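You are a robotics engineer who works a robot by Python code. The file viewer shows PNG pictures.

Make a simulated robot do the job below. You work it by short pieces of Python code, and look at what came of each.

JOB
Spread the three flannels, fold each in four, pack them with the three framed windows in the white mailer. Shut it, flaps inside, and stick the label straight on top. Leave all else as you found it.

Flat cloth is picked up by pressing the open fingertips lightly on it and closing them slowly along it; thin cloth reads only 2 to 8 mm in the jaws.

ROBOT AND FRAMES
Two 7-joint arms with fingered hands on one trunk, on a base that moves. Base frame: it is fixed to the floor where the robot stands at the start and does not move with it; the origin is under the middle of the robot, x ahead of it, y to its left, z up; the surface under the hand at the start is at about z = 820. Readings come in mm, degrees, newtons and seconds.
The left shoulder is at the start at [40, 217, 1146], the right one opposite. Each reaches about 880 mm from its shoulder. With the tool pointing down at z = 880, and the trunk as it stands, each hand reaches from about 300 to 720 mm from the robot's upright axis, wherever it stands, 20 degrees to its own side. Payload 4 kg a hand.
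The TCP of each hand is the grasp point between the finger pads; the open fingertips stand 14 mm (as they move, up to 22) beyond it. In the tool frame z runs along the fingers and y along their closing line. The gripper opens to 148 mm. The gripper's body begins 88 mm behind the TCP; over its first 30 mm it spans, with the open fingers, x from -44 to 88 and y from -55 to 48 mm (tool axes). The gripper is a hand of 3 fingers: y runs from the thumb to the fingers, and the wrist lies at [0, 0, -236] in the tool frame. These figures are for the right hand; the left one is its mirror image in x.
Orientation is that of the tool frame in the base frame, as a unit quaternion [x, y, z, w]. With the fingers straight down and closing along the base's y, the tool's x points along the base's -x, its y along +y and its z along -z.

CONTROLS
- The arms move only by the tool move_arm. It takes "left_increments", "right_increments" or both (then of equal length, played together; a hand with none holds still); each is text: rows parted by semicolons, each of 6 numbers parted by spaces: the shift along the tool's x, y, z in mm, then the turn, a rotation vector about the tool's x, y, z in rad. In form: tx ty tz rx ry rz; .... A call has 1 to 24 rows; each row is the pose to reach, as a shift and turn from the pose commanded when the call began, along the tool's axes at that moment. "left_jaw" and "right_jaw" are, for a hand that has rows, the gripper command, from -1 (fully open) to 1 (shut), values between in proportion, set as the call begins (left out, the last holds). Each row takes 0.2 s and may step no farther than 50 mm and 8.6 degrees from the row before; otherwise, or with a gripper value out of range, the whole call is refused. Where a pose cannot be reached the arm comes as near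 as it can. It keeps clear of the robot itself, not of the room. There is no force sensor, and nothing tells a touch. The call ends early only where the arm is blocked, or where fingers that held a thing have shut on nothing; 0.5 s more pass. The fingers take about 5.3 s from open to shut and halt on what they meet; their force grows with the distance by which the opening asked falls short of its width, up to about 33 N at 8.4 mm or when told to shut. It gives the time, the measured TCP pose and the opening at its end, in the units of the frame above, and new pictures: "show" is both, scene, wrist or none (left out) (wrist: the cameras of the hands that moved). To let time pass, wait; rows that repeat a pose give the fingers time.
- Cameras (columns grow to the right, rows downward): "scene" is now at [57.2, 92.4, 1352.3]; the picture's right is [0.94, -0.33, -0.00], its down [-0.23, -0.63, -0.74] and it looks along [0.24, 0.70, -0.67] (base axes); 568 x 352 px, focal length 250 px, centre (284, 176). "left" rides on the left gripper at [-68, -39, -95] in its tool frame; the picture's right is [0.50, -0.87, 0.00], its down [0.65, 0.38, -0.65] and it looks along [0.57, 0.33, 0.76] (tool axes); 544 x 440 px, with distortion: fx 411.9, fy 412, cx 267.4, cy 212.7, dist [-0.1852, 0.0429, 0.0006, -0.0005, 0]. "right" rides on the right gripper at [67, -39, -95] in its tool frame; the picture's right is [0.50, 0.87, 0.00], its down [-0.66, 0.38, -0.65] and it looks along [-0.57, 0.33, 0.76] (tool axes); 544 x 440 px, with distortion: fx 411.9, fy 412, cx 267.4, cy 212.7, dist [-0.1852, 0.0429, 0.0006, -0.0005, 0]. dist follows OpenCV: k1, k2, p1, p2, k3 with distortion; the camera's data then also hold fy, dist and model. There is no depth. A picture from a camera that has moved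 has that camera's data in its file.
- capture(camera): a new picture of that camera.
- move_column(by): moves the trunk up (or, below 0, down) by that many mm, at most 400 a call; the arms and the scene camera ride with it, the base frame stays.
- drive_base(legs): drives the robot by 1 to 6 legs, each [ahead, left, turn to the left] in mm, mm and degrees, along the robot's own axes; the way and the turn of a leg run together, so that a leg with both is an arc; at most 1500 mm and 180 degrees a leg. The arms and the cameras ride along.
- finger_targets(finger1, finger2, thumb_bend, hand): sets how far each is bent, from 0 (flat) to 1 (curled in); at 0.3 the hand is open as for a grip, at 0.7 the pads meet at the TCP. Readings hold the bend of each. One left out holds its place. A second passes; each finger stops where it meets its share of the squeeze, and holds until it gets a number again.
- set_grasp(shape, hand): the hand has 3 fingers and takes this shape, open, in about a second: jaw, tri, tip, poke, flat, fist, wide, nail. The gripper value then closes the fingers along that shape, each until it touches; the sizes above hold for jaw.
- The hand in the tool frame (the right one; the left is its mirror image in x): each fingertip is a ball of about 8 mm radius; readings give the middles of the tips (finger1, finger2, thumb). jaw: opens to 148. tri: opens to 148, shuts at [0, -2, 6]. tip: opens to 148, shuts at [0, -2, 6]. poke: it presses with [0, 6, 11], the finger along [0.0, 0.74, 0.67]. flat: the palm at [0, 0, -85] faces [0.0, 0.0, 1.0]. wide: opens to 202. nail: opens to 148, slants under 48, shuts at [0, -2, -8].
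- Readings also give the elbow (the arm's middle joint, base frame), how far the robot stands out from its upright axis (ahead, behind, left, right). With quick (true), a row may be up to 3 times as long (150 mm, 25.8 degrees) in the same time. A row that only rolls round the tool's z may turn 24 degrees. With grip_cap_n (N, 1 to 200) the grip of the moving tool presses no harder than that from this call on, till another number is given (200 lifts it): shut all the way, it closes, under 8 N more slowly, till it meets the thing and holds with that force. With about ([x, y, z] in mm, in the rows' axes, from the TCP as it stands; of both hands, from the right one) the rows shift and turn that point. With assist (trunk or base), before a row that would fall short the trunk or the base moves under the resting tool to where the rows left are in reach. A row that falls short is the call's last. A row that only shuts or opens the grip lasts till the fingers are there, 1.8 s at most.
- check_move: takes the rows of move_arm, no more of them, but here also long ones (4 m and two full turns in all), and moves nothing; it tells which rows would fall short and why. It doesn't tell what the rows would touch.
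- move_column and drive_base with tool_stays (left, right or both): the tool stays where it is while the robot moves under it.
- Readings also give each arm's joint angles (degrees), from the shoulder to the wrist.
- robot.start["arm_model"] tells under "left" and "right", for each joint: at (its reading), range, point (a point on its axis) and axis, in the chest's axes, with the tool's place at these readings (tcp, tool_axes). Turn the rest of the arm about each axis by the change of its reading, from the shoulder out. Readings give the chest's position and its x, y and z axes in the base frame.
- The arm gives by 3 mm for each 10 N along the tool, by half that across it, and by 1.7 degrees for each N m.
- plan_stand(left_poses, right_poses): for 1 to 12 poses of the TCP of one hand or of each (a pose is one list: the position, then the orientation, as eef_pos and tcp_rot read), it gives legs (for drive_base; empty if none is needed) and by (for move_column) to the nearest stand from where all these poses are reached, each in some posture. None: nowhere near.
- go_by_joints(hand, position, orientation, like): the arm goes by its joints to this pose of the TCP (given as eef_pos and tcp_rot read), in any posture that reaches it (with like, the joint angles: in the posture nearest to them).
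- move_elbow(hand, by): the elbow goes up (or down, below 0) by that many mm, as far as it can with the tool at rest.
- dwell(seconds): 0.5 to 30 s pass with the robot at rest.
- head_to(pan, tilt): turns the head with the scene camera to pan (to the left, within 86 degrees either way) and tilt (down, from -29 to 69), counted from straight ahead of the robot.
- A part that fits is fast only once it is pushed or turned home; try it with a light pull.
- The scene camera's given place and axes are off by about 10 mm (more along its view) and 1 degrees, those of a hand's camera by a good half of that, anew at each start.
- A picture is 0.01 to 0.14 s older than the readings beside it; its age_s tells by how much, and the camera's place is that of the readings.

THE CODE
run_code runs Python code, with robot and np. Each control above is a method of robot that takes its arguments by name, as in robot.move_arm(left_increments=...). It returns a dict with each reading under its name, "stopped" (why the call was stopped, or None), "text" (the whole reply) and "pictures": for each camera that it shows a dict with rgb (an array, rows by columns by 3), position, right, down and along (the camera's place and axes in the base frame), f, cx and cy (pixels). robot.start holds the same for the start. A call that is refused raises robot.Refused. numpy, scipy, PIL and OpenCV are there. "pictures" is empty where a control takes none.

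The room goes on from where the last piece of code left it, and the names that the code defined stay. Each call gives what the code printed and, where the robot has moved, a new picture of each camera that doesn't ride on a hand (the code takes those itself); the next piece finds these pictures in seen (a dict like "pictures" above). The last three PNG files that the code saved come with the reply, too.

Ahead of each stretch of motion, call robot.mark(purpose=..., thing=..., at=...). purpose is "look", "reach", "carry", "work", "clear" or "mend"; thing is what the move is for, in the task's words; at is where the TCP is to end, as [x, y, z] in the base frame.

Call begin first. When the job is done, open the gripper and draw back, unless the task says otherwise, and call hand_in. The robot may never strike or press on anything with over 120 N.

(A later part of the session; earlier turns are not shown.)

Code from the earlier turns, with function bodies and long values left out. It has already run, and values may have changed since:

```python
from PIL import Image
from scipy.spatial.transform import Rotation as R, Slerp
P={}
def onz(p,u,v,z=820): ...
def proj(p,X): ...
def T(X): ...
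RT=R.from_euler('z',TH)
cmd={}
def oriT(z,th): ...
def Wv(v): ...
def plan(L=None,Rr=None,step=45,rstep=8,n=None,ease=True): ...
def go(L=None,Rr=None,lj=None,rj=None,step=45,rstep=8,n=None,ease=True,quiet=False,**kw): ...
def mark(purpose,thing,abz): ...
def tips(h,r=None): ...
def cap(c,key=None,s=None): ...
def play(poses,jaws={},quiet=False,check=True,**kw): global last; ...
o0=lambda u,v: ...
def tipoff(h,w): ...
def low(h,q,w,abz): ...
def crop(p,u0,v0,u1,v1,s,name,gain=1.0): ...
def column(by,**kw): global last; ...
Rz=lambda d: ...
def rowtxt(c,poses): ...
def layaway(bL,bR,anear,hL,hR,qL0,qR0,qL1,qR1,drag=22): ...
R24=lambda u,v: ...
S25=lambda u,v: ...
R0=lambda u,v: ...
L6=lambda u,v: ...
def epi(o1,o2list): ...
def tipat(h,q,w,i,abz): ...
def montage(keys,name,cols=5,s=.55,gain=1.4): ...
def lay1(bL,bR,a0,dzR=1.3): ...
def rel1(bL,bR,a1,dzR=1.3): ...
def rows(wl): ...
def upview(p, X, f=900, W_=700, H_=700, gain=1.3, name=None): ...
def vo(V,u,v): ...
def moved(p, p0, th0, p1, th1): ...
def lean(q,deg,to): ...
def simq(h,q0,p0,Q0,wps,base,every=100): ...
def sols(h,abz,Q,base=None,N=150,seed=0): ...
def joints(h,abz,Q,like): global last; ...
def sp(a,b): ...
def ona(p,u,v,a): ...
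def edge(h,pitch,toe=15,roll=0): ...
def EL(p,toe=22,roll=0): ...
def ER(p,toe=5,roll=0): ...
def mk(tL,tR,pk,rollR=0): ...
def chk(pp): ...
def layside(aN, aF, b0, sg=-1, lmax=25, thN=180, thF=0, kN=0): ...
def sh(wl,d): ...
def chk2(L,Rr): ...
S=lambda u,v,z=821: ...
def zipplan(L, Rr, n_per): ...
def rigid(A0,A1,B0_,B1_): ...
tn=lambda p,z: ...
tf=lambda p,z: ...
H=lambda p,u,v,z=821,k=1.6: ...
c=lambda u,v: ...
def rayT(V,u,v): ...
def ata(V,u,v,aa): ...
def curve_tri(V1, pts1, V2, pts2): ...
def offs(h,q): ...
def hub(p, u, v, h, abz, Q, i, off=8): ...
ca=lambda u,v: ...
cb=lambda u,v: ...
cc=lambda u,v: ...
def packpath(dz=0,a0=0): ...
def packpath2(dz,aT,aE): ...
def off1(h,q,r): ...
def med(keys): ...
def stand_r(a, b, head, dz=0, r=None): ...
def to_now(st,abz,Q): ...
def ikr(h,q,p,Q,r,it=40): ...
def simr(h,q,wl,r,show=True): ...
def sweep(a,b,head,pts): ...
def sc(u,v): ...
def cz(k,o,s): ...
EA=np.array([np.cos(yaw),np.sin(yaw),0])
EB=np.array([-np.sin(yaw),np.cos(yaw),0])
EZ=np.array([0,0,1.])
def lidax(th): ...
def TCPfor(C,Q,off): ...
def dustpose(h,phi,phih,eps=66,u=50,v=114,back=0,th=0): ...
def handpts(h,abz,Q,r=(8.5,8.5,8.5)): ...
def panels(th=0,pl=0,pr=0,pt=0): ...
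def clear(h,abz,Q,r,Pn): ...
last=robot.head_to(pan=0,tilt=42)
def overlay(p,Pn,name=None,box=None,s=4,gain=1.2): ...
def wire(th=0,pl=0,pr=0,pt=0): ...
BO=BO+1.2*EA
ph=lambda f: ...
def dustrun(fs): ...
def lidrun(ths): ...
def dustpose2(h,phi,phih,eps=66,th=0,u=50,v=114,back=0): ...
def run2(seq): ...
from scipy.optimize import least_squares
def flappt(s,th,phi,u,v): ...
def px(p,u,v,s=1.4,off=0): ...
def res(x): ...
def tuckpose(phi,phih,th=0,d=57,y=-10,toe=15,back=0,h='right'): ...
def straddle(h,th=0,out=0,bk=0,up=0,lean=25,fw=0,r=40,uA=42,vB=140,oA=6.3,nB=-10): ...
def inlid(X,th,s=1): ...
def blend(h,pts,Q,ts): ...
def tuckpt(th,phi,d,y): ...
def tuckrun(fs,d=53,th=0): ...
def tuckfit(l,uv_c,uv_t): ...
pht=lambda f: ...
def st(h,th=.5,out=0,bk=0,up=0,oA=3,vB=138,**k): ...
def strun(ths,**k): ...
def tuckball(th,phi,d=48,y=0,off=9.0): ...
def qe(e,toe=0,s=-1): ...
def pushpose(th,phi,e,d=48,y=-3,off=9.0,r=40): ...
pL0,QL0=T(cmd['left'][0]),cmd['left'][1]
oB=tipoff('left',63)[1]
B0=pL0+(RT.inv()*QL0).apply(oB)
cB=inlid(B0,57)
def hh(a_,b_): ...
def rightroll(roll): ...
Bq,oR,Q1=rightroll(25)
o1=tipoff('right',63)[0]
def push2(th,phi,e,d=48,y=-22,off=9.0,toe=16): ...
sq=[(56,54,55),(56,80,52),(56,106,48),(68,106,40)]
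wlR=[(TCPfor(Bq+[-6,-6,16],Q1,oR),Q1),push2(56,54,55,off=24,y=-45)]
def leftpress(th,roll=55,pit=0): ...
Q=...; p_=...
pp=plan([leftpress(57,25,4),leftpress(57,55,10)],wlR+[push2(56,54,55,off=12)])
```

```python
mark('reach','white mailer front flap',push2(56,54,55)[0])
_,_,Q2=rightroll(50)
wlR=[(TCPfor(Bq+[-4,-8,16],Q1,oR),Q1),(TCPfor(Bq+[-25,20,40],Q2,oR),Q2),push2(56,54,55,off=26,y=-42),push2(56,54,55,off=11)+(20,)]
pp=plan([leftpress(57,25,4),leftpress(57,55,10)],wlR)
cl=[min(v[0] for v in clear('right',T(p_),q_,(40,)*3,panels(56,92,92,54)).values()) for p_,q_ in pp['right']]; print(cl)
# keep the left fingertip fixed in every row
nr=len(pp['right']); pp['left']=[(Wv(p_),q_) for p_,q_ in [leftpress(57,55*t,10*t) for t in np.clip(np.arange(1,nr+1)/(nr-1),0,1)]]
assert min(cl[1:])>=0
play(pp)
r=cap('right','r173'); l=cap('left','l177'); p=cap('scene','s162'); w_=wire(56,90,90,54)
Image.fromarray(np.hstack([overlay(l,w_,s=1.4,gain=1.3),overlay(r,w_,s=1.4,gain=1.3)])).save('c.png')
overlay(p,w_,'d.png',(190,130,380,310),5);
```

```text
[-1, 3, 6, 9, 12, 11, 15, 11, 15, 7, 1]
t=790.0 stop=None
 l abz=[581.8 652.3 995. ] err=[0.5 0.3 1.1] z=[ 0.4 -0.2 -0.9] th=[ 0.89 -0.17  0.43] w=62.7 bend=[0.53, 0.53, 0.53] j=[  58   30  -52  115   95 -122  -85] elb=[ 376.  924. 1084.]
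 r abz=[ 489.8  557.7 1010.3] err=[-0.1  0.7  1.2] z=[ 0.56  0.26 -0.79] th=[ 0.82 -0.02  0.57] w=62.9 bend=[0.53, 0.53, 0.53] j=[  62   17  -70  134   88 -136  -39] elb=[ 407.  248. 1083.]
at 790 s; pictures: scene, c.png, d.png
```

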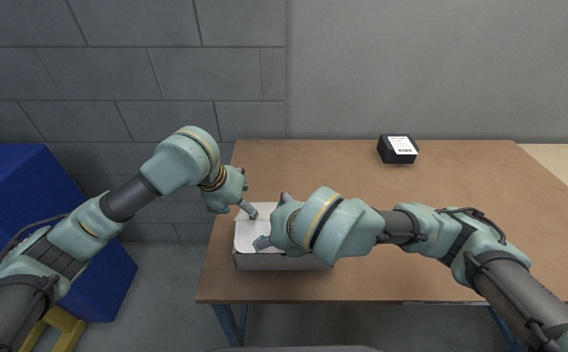

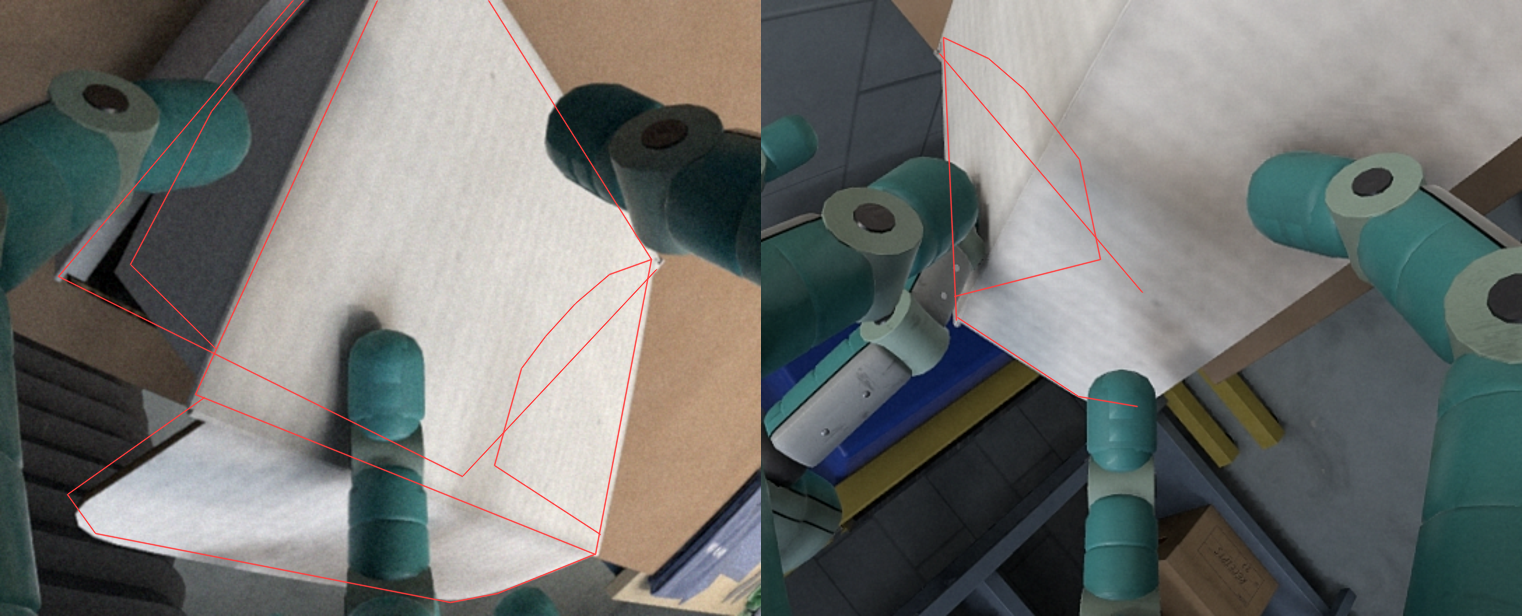

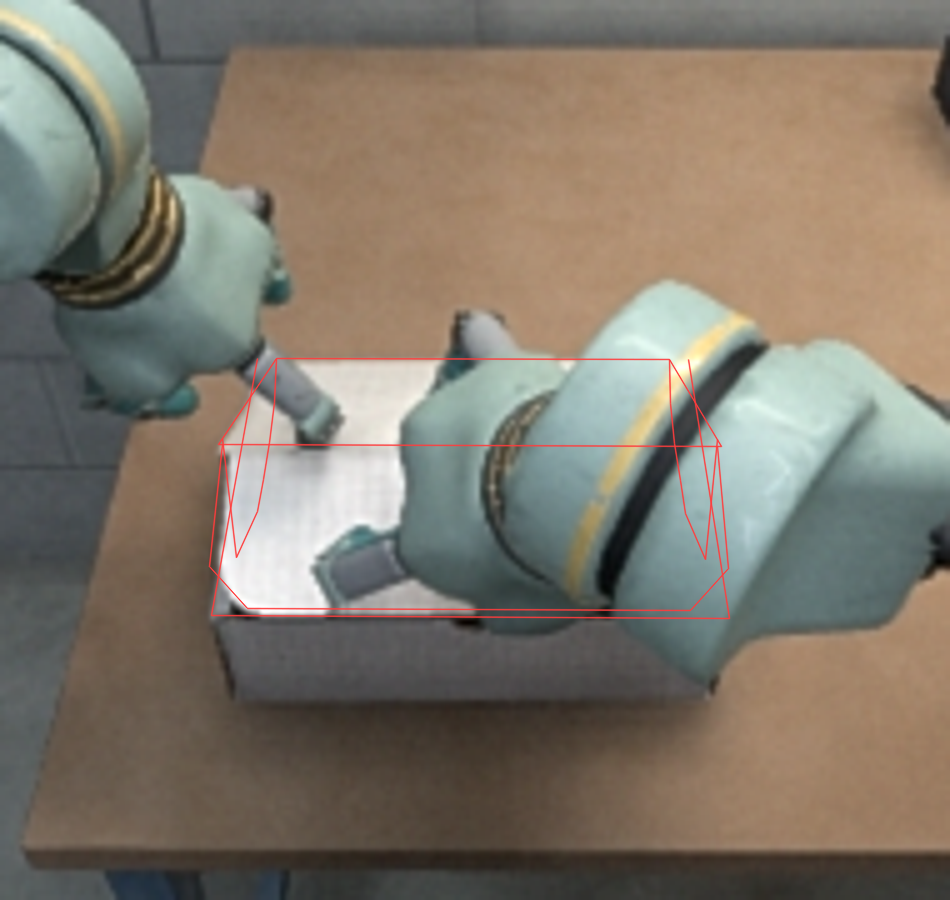

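```python
mark('work','white mailer front flap',push2(56,108,48)[0])
fs=[58,66,74,82,90,97,103,108]
play({'right':[(Wv(p_),q_) for p_,q_ in [push2(56,f,np.interp(f,[54,108],[55,48])) for f in fs]]})
print(last['right_fingertips'])
r=cap('right','r174'); l=cap('left','l178'); p=cap('scene','s163'); w_=wire(56,90,90,106)
Image.fromarray(np.hstack([overlay(l,w_,s=1.4,gain=1.5),overlay(r,w_,s=1.4,gain=1.3)])).save('c.png')
overlay(p,w_,'d.png',(190,130,380,310),5);
```

```text
t=792.2 stop=None
 l abz=[581.1 652.4 995. ] err=[-0.3  0.4  1.1] z=[ 0.4 -0.2 -0.9] th=[ 0.89 -0.17  0.43] w=62.7 bend=[0.53, 0.53, 0.53] j=[  58   30  -52  115   95 -122  -86] elb=[ 375.  923. 1083.]
 r abz=[512.3 557.5 973.8] err=[-1.5  1.   1.5] z=[ 0.65  0.26 -0.72] th=[ 0.74 -0.01  0.67] w=62.9 bend=[0.53, 0.53, 0.53] j=[  52   18  -69  131   65 -127  -56] elb=[ 372.  243. 1028.]
[[34.0, 20.9, 6.2], [-34.1, 20.4, 5.6], [-0.4, -40.0, 5.5]]
at 792 s; pictures: scene, c.png, d.png
```

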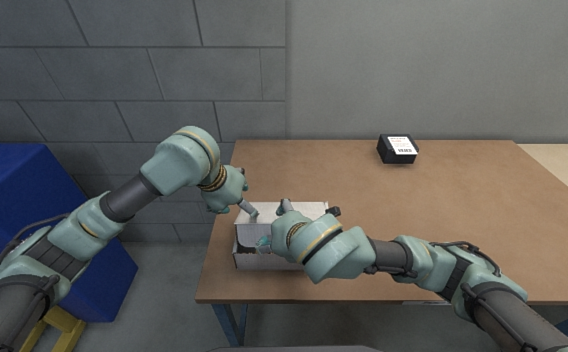

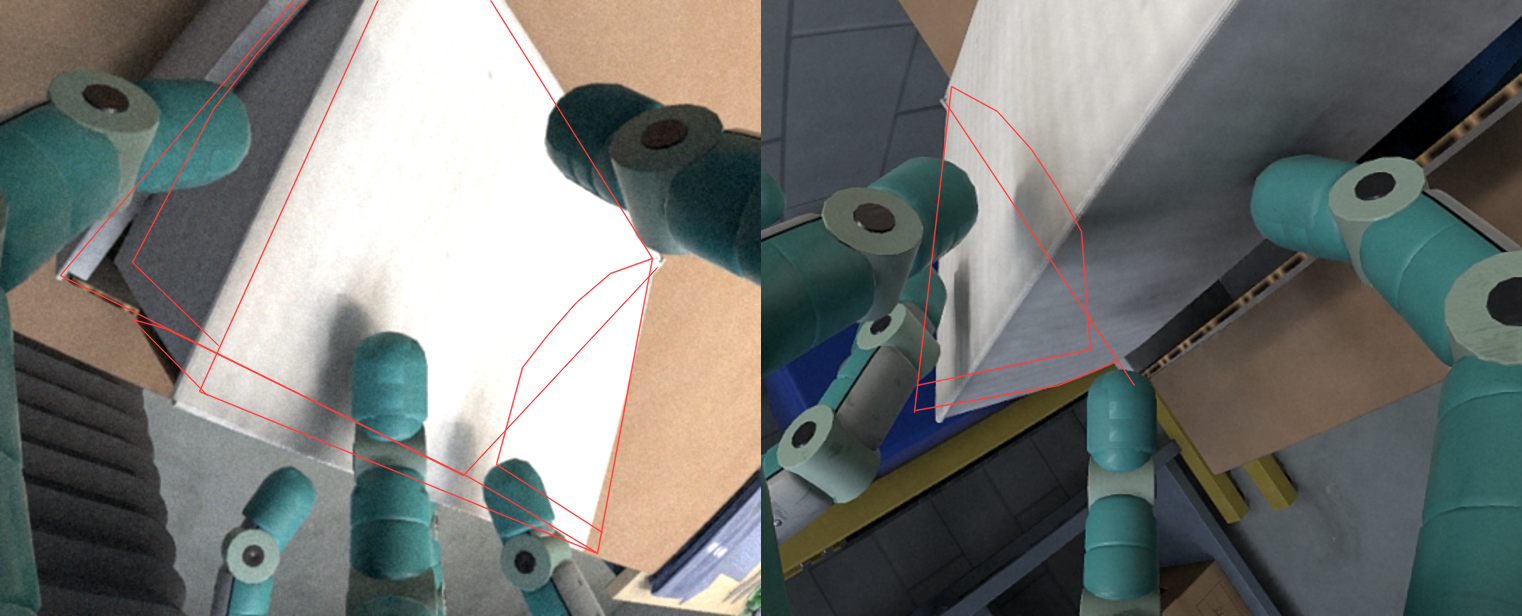

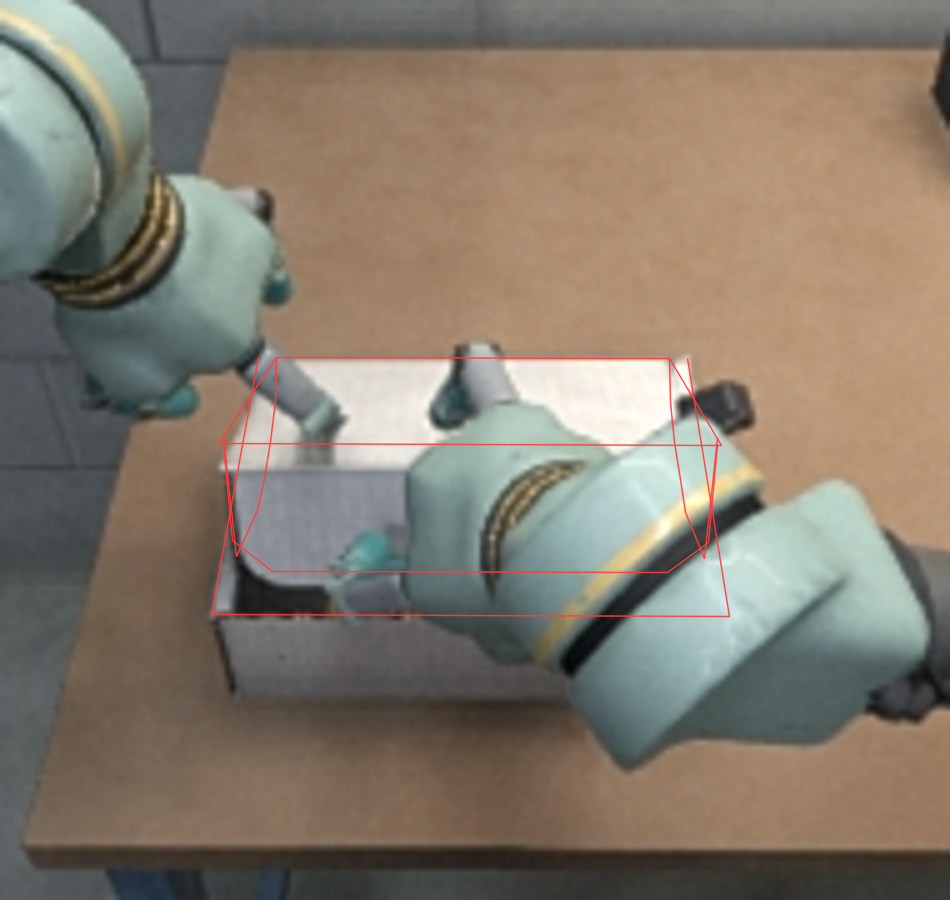

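```python
l,r,p=P['l178'],P['r174'],P['s163']
def linedist(cam,X0,X1,uv):
    Xs=np.linspace(X0,X1,200); q_=proj(cam,np.array([Wv(x) for x in Xs])); i=np.clip(np.linalg.norm(q_-uv,axis=1).argmin(),1,198); t=q_[i+1]-q_[i-1]; t/=np.linalg.norm(t); d=uv-q_[i]; return t[0]*d[1]-t[1]*d[0]
def res(x):
    th,ph_=x; o=list(proj(l,Wv(tuckpt(th,ph_,0,115)))-px(l,175,402))+list(proj(r,Wv(tuckpt(th,ph_,0,115)))-px(r,938,420,off=761))
    for u,v in [(1165,333),(1400,128),(1500,38)]: o.append(linedist(r,tuckpt(th,ph_,73,-110),tuckpt(th,ph_,73,110),px(r,u,v,off=761)))
    return o
f_=least_squares(res,[60,100],diff_step=1e-3); print(f_.x.round(1),np.round(f_.fun))
th1,ph1=f_.x; print('tip',tuckpt(th1,ph1,73,0).round(1),'f1',T(tips('right')[0]).round(1))
print('front rim from right cam',[T(onz(r,*px(r,u,v,off=761),900)).round(1) for u,v in [(1150,370),(1260,283),(1500,97)]])
print('front rim from left cam',[T(onz(l,*px(l,u,v),900)).round(1) for u,v in [(70,280),(130,310)]])
w_=wire(th1,90,90,ph1)
Image.fromarray(np.hstack([overlay(l,w_,s=1.4,gain=1.2),overlay(r,w_,s=1.4,gain=1.8)])).save('c.png')
```

```text
[ 58.8 106.4] [  3. -12.  -1.  -5.  -4.   0.   2.]
tip [507.9 547.  913.8] f1 [506.3 526.5 948.6]
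front rim from right cam [array([501.6, 657.6, 900. ]), array([501.2, 583.7, 900. ]), array([498.7, 493.9, 900. ])]
front rim from left cam [array([500.9, 669.3, 900. ]), array([500.9, 646. , 900. ])]
at 792 s; pictures: c.png
```

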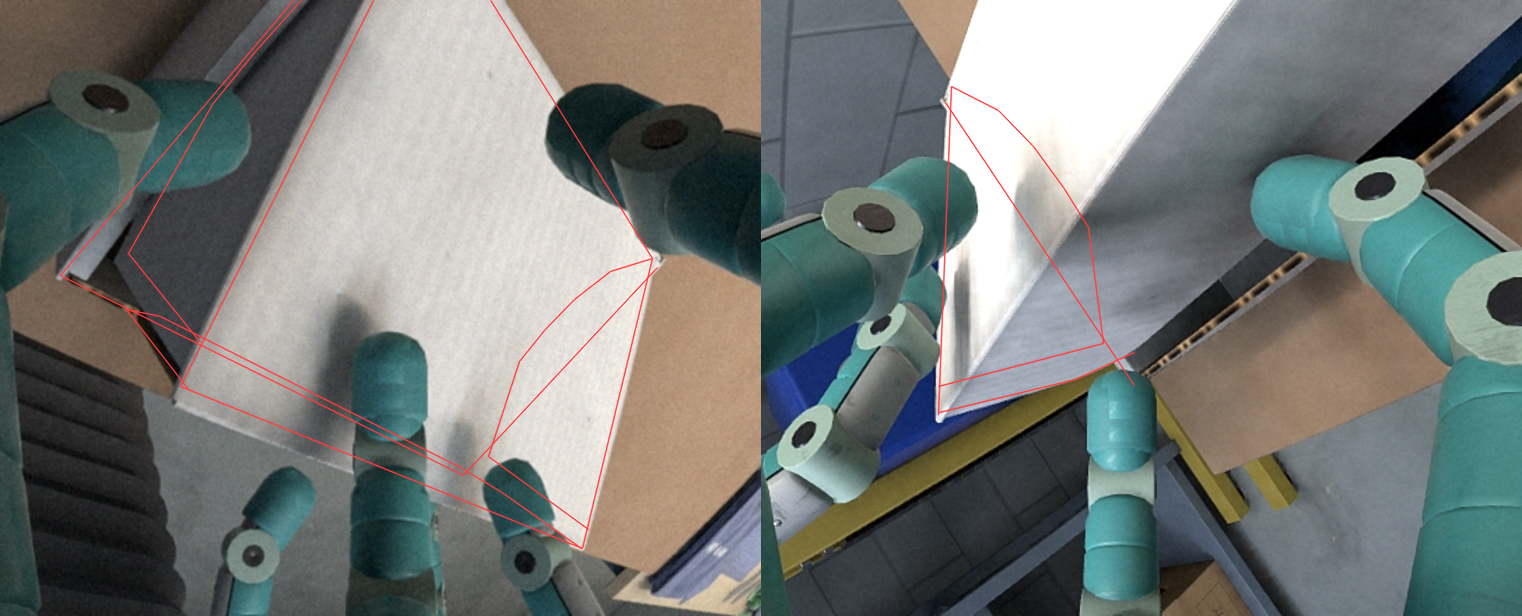

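```python
mark('work','white mailer lid',leftpress(71,55,10)[0])
def abouthinge(pose_,dth,dori=None):
    Rw=R.from_rotvec(EB*np.radians(-dth)); p_,Q=pose_
    Q2=R.from_rotvec(RT.apply(EB)*np.radians(-(dth if dori is None else dori)))*Q
    f=BO+Rw.apply(p_+(RT.inv()*Q).apply(o1)-BO)
    return (TCPfor(f,Q2,o1),Q2)
R0=(T(cmd['right'][0]),cmd['right'][1])
ds=[1.5,4,6.5,9,10.8]; tl=[60.5,63.5,66,68.5,70.5]
print([ (abouthinge(R0,d,d*.6)[0]+(RT.inv()*abouthinge(R0,d,d*.6)[1]).apply(o1)).round(1) for d in ds])
print(clear('right',*abouthinge(R0,10.8,6.5),(40,)*3,panels(69.6,90,90,106)))
play({'right':[(Wv(p_),q_) for p_,q_ in [abouthinge(R0,d,d*.6) for d in ds]],'left':[(Wv(p_),q_) for p_,q_ in [leftpress(t,55,10) for t in tl]]})
r=cap('right','r175'); l=cap('left','l179'); p=cap('scene','s164'); w_=wire(69.6,90,90,106)
Image.fromarray(np.hstack([crop(l,0,0,544,440,1.4,None,1.3),crop(r,0,0,544,440,1.4,None,1.8)])).save('c.png')
overlay(p,w_[3:]+w_[:1],'d.png',(190,130,380,310),5);
```

```text
[array([507.3, 525. , 943.4]), array([505.6, 525. , 936.4]), array([504.1, 525.1, 929.4]), array([503. , 525.1, 922.3]), array([502.4, 525.1, 917.2])]
{'lid': (9, 30), 'tuck': (-3, 0), 'dustL': (68, 15), 'dustR': (67, 51), 'front': (8, 0), 'sides': (70, 7)}
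t=793.8 stop=None
 l abz=[564.6 652.7 967.1] err=[-0.3  0.3  1.2] z=[ 0.4 -0.2 -0.9] th=[ 0.89 -0.17  0.43] w=62.9 bend=[0.53, 0.53, 0.53] j=[  53   31  -51  118   91 -122  -86] elb=[ 359.  926. 1059.]
 r abz=[502.7 557.5 943.3] err=[-2.2  0.8  0.9] z=[ 0.73  0.25 -0.64] th=[ 0.66 -0.02  0.75] w=63.2 bend=[0.52, 0.53, 0.53] j=[  46   19  -76  132   47 -121  -59] elb=[ 347.  235. 1000.]
at 794 s; pictures: scene, c.png, d.png
```

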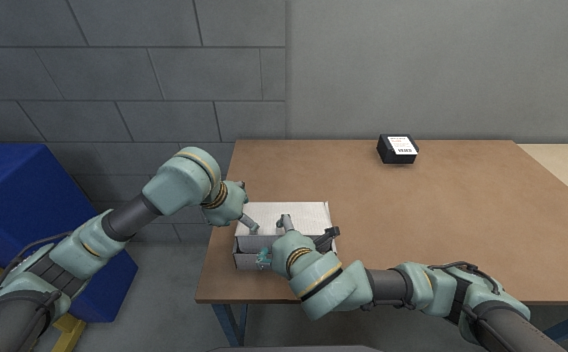

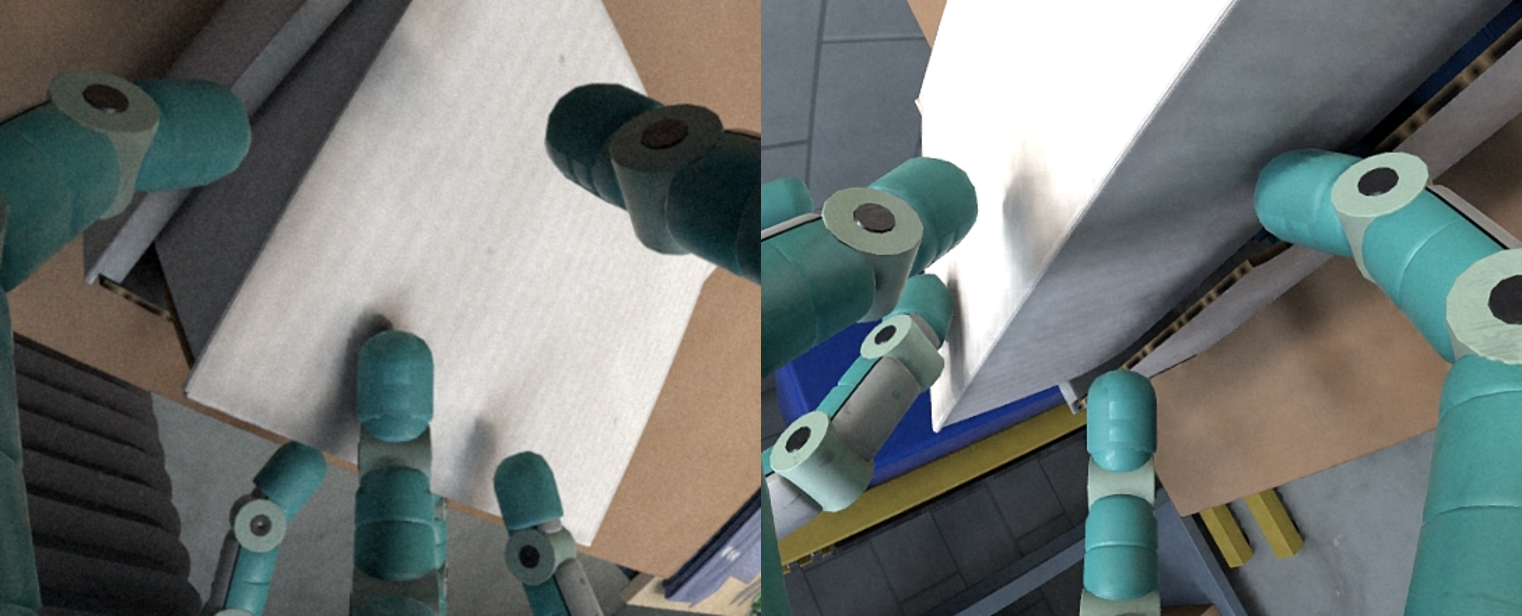

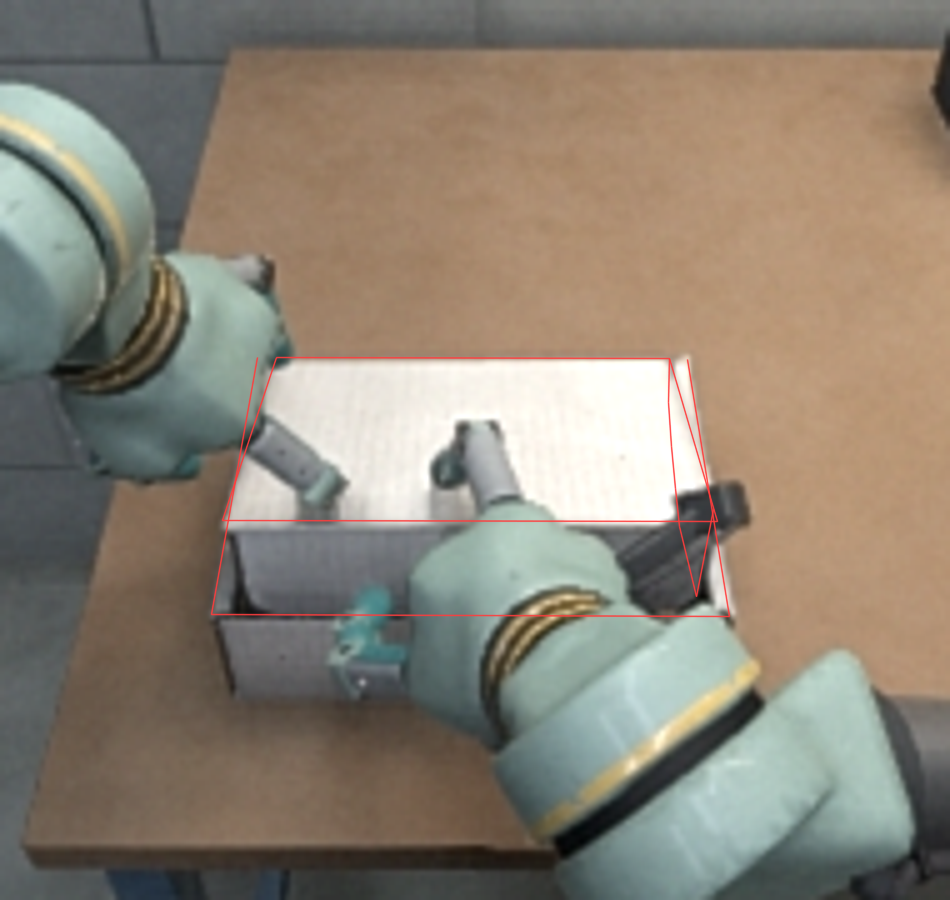

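```python
oT=tipoff('right',63)[2]
cT=inlid(T(cmd['right'][0])+(RT.inv()*cmd['right'][1]).apply(oT),70.5); print(cT)
def rightpress(th,e,v,nn,y=10):
    ev,n=lidax(th); Q=qe(e,16); return (TCPfor(BO+y*EB+nn*n+v*ev,Q,oT),Q)
sq=[(71.5,47,cT[2],-13),(73.5,54,cT[2],-11),(76,61,cT[2],-10),(79,67,cT[2],-10),(82,72,cT[2],-10),(85,75,cT[2],-10),(87.5,76,cT[2],-10),(88.5,76,cT[2],-10)]
for x in sq[::2]+[(91.5,76,cT[2],-10)]: print(x[0],clear('right',*rightpress(*x),(40,)*3,panels(x[0]-1,90,90,np.interp(x[0],[70,90],[101,90]))),hh(leftpress(x[0],55,10),rightpress(*x)))
play({'right':[(Wv(p_),q_) for p_,q_ in [rightpress(*x) for x in sq]],'left':[(Wv(p_),q_) for p_,q_ in [leftpress(x[0],55,10) for x in sq]]})
print(T(tips('left')[1]).round(1),T(tips('right')[2]).round(1))
r=cap('right','r176'); l=cap('left','l180'); p=cap('scene','s165')
Image.fromarray(np.hstack([crop(l,0,0,544,440,1.4,None,1.1),crop(r,0,0,544,440,1.4,None,1.2)])).save('c.png')
crop(p,190,130,380,310,5,'d.png',1.1);
```

```text
[ 11.3 -21.  145.9]
71.5 {'lid': (0, 30), 'tuck': (1, 0), 'dustL': (72, 15), 'dustR': (64, 51), 'front': (1, 0), 'sides': (70, 6)} 40.0
76 {'lid': (-2, 30), 'tuck': (9, 30), 'dustL': (78, 15), 'dustR': (65, 51), 'front': (10, 0), 'sides': (74, 15)} 41.0
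82 {'lid': (-2, 30), 'tuck': (9, 30), 'dustL': (79, 15), 'dustR': (68, 51), 'front': (19, 0), 'sides': (76, 15)} 39.0
87.5 {'lid': (-2, 30), 'tuck': (9, 30), 'dustL': (79, 15), 'dustR': (69, 51), 'front': (18, 30), 'sides': (75, 15)} 36.0
91.5 {'lid': (-2, 30), 'tuck': (9, 30), 'dustL': (80, 15), 'dustR': (70, 51), 'front': (13, 30), 'sides': (69, 51)} 36.0
t=796.7 stop=None
 l abz=[553.1 652.3 926.2] err=[-0.9 -0.4  2.2] z=[ 0.39 -0.2  -0.9 ] th=[ 0.89 -0.17  0.43] w=62.9 bend=[0.53, 0.53, 0.53] j=[  46   31  -51  119   83 -117  -90] elb=[ 337.  927. 1030.]
 r abz=[481.  556.3 910.6] err=[0.6 0.3 0.9] z=[ 0.24  0.27 -0.93] th=[ 0.97 -0.02  0.24] w=63.7 bend=[0.53, 0.53, 0.53] j=[  52   19  -65  118   89 -119  -58] elb=[ 373.  236. 1033.]
[530.  622.1 916.2] [521.1 557.2 915.2]
at 797 s; pictures: scene, c.png, d.png
```

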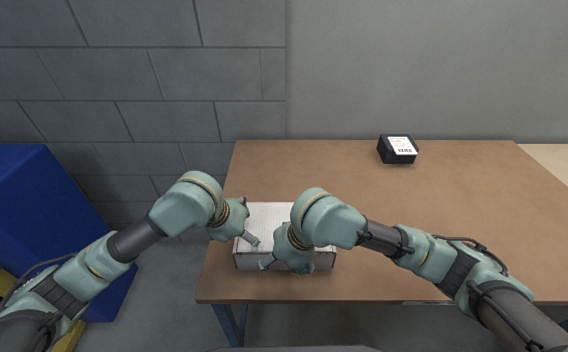

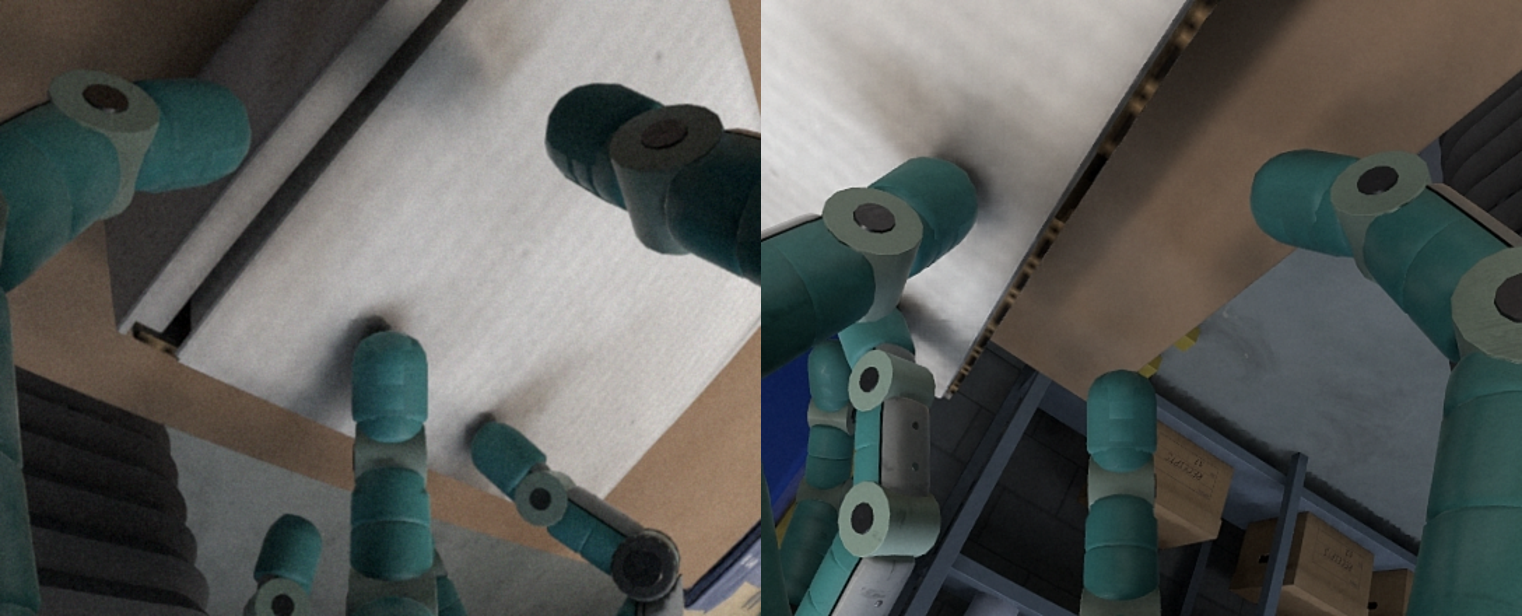

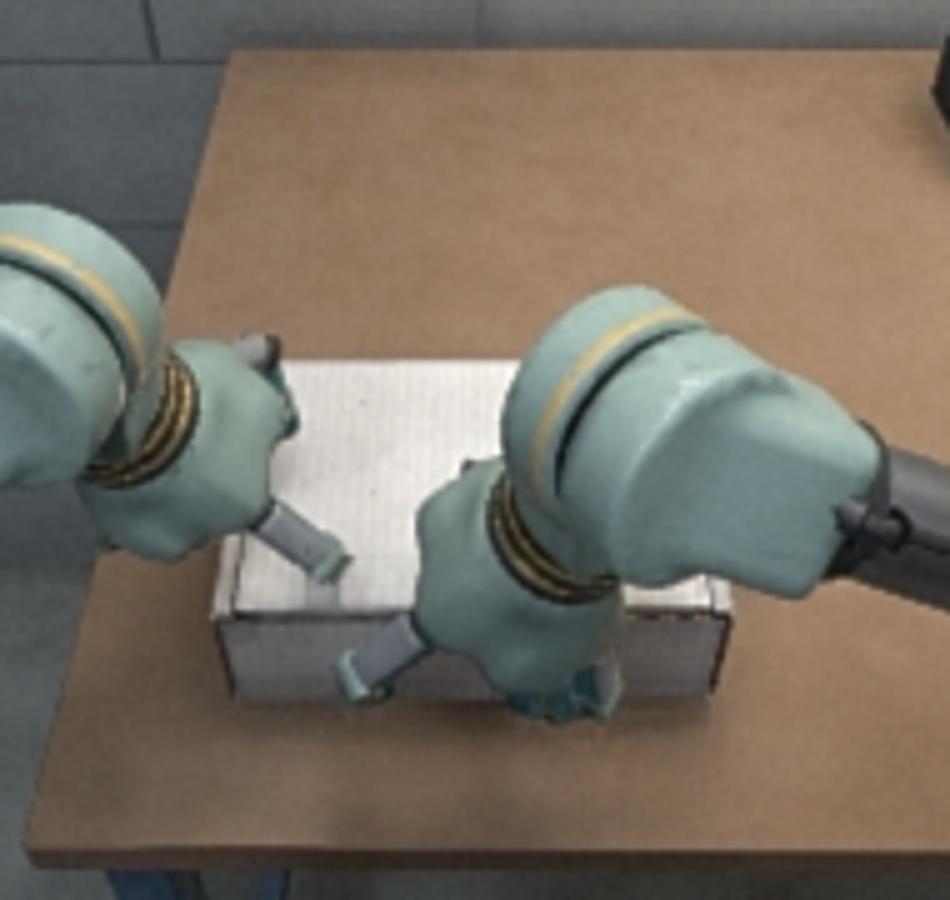

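```python
tl=[89.5,90.5,91.3,91.8]
play({'right':[(Wv(p_),q_) for p_,q_ in [rightpress(t,76,cT[2],-10) for t in tl]],'left':[(Wv(p_),q_) for p_,q_ in [leftpress(t+.3,55,10) for t in tl]]})
print(T(tips('left')[1]).round(1),T(tips('right')[2]).round(1),last['left_fingertips'],last['right_fingertips'])
r=cap('right','r177'); l=cap('left','l181'); p=cap('scene','s166')
Image.fromarray(np.hstack([crop(l,0,0,544,440,1.4,None,1.1),crop(r,0,0,544,440,1.4,None,1.2)])).save('c.png')
```

```text
t=798.0 stop=None
 l abz=[551.3 652.6 923.1] err=[-2.2 -0.1  7.8] z=[ 0.39 -0.21 -0.89] th=[ 0.89 -0.17  0.43] w=62.1 bend=[0.53, 0.54, 0.53] j=[  45   30  -50  118   83 -117  -92] elb=[ 333.  926. 1024.]
 r abz=[480.2 556.  908. ] err=[0.3 0.  6.7] z=[ 0.26  0.27 -0.93] th=[ 0.96 -0.03  0.26] w=64.2 bend=[0.53, 0.53, 0.52] j=[  51   19  -65  119   86 -118  -59] elb=[ 369.  234. 1028.]
[530.  622.4 916. ] [521.8 557.2 914. ] [[-34.2, 19.8, 6.1], [33.4, 16.7, 4.5], [-0.4, -39.4, 5.6]] [[35.2, 19.9, 5.4], [-34.1, 20.4, 5.6], [-0.8, -41.6, 5.6]]
at 798 s; pictures: scene, c.png
```

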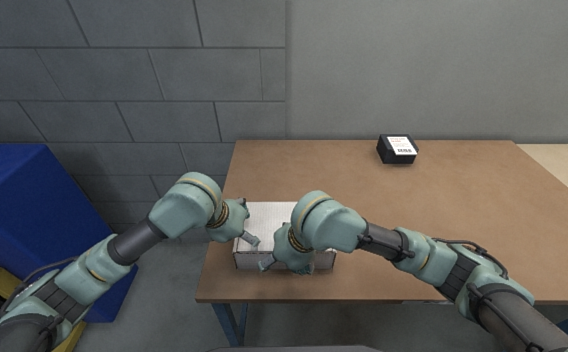

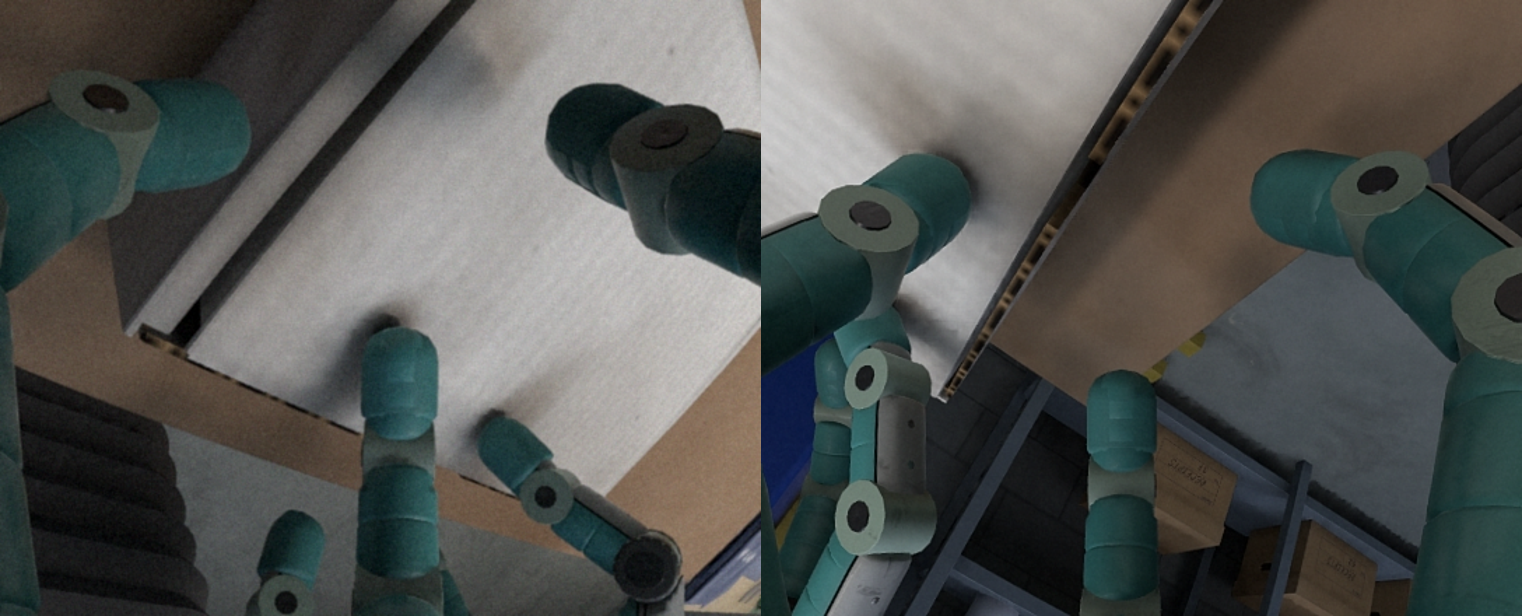

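```python
mark('clear','white mailer lid',(550,652,950))
L0=T(cmd['left'][0]); R1=T(cmd['right'][0])
go([(L0+[0,0,12],None,5),(L0+[-6,10,38],None,14)],[(R1+[0,0,12],None,5),(R1+[-22,-30,38],None,20)])
r=cap('right','r178'); l=cap('left','l182'); p=cap('scene','s167')
Image.fromarray(np.hstack([crop(l,0,0,544,440,1.4,None,1.1),crop(r,0,0,544,440,1.4,None,1.2)])).save('c.png')
crop(p,190,130,380,310,5,'d.png',1.1);
```

```text
t=799.6 stop=None
 l abz=[546.5 662.5 953.6] err=[-0.9 -0.2  0.3] z=[ 0.4 -0.2 -0.9] th=[ 0.89 -0.18  0.43] w=62.7 bend=[0.53, 0.52, 0.53] j=[  50   33  -51  122   90 -121  -85] elb=[ 344.  939. 1050.]
 r abz=[458.2 526.1 940.2] err=[0.3 0.1 0.9] z=[ 0.24  0.27 -0.93] th=[ 0.97 -0.02  0.24] w=63.2 bend=[0.53, 0.53, 0.53] j=[  56   24  -66  128   96 -122  -51] elb=[ 379.  204. 1057.]
at 800 s; pictures: scene, c.png, d.png
```

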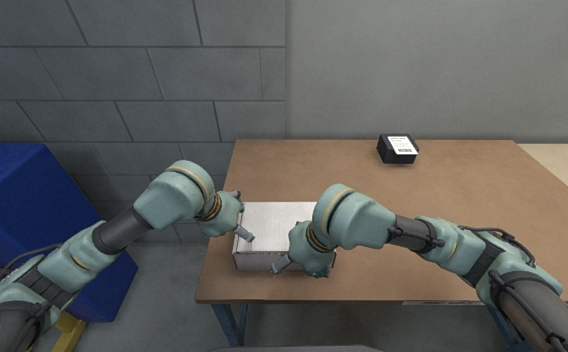

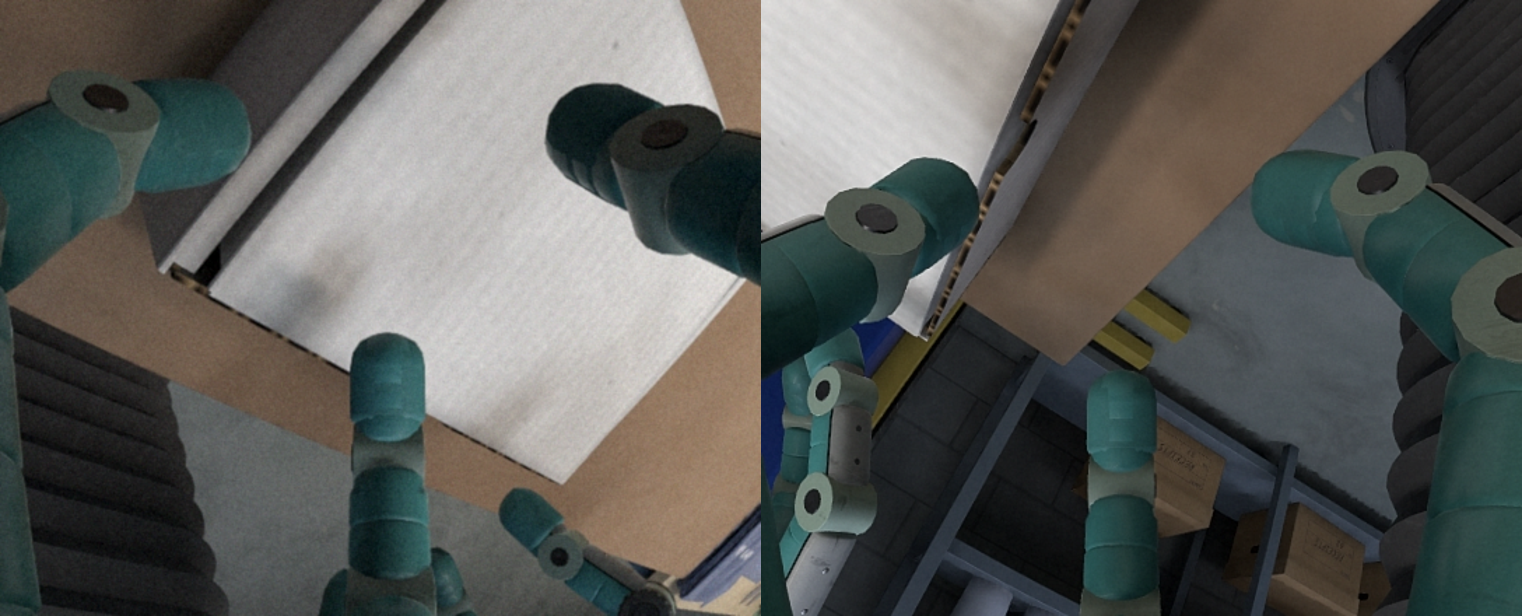

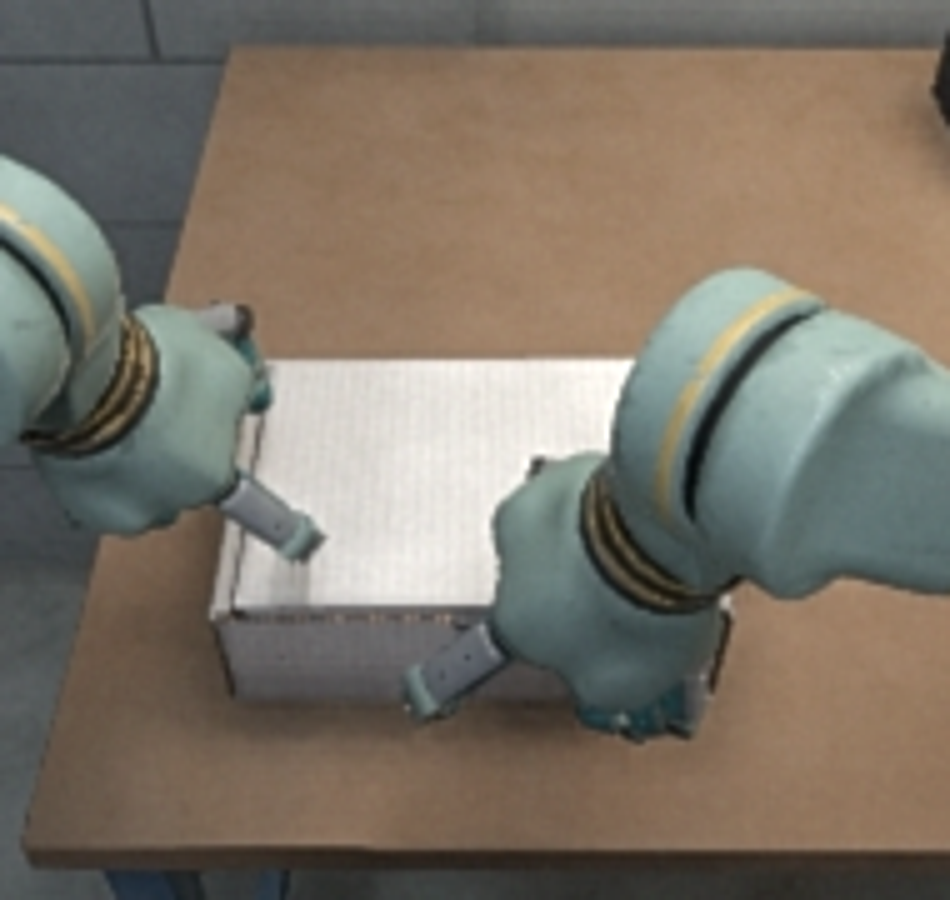

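```python
l,r=P['l182'],P['r178']
a=crop(l,95,150,195,240,8,None,1.3); b=crop(r,85,170,185,260,8,None,1.6)
Image.fromarray(np.hstack([a,b])).save('c.png')
a=crop(r,150,0,290,140,6,None,1.8); b=crop(l,230,0,370,140,6,None,1.2)
Image.fromarray(np.hstack([a,b])).save('d.png')
```

```text
at 800 s; pictures: c.png, d.png
```

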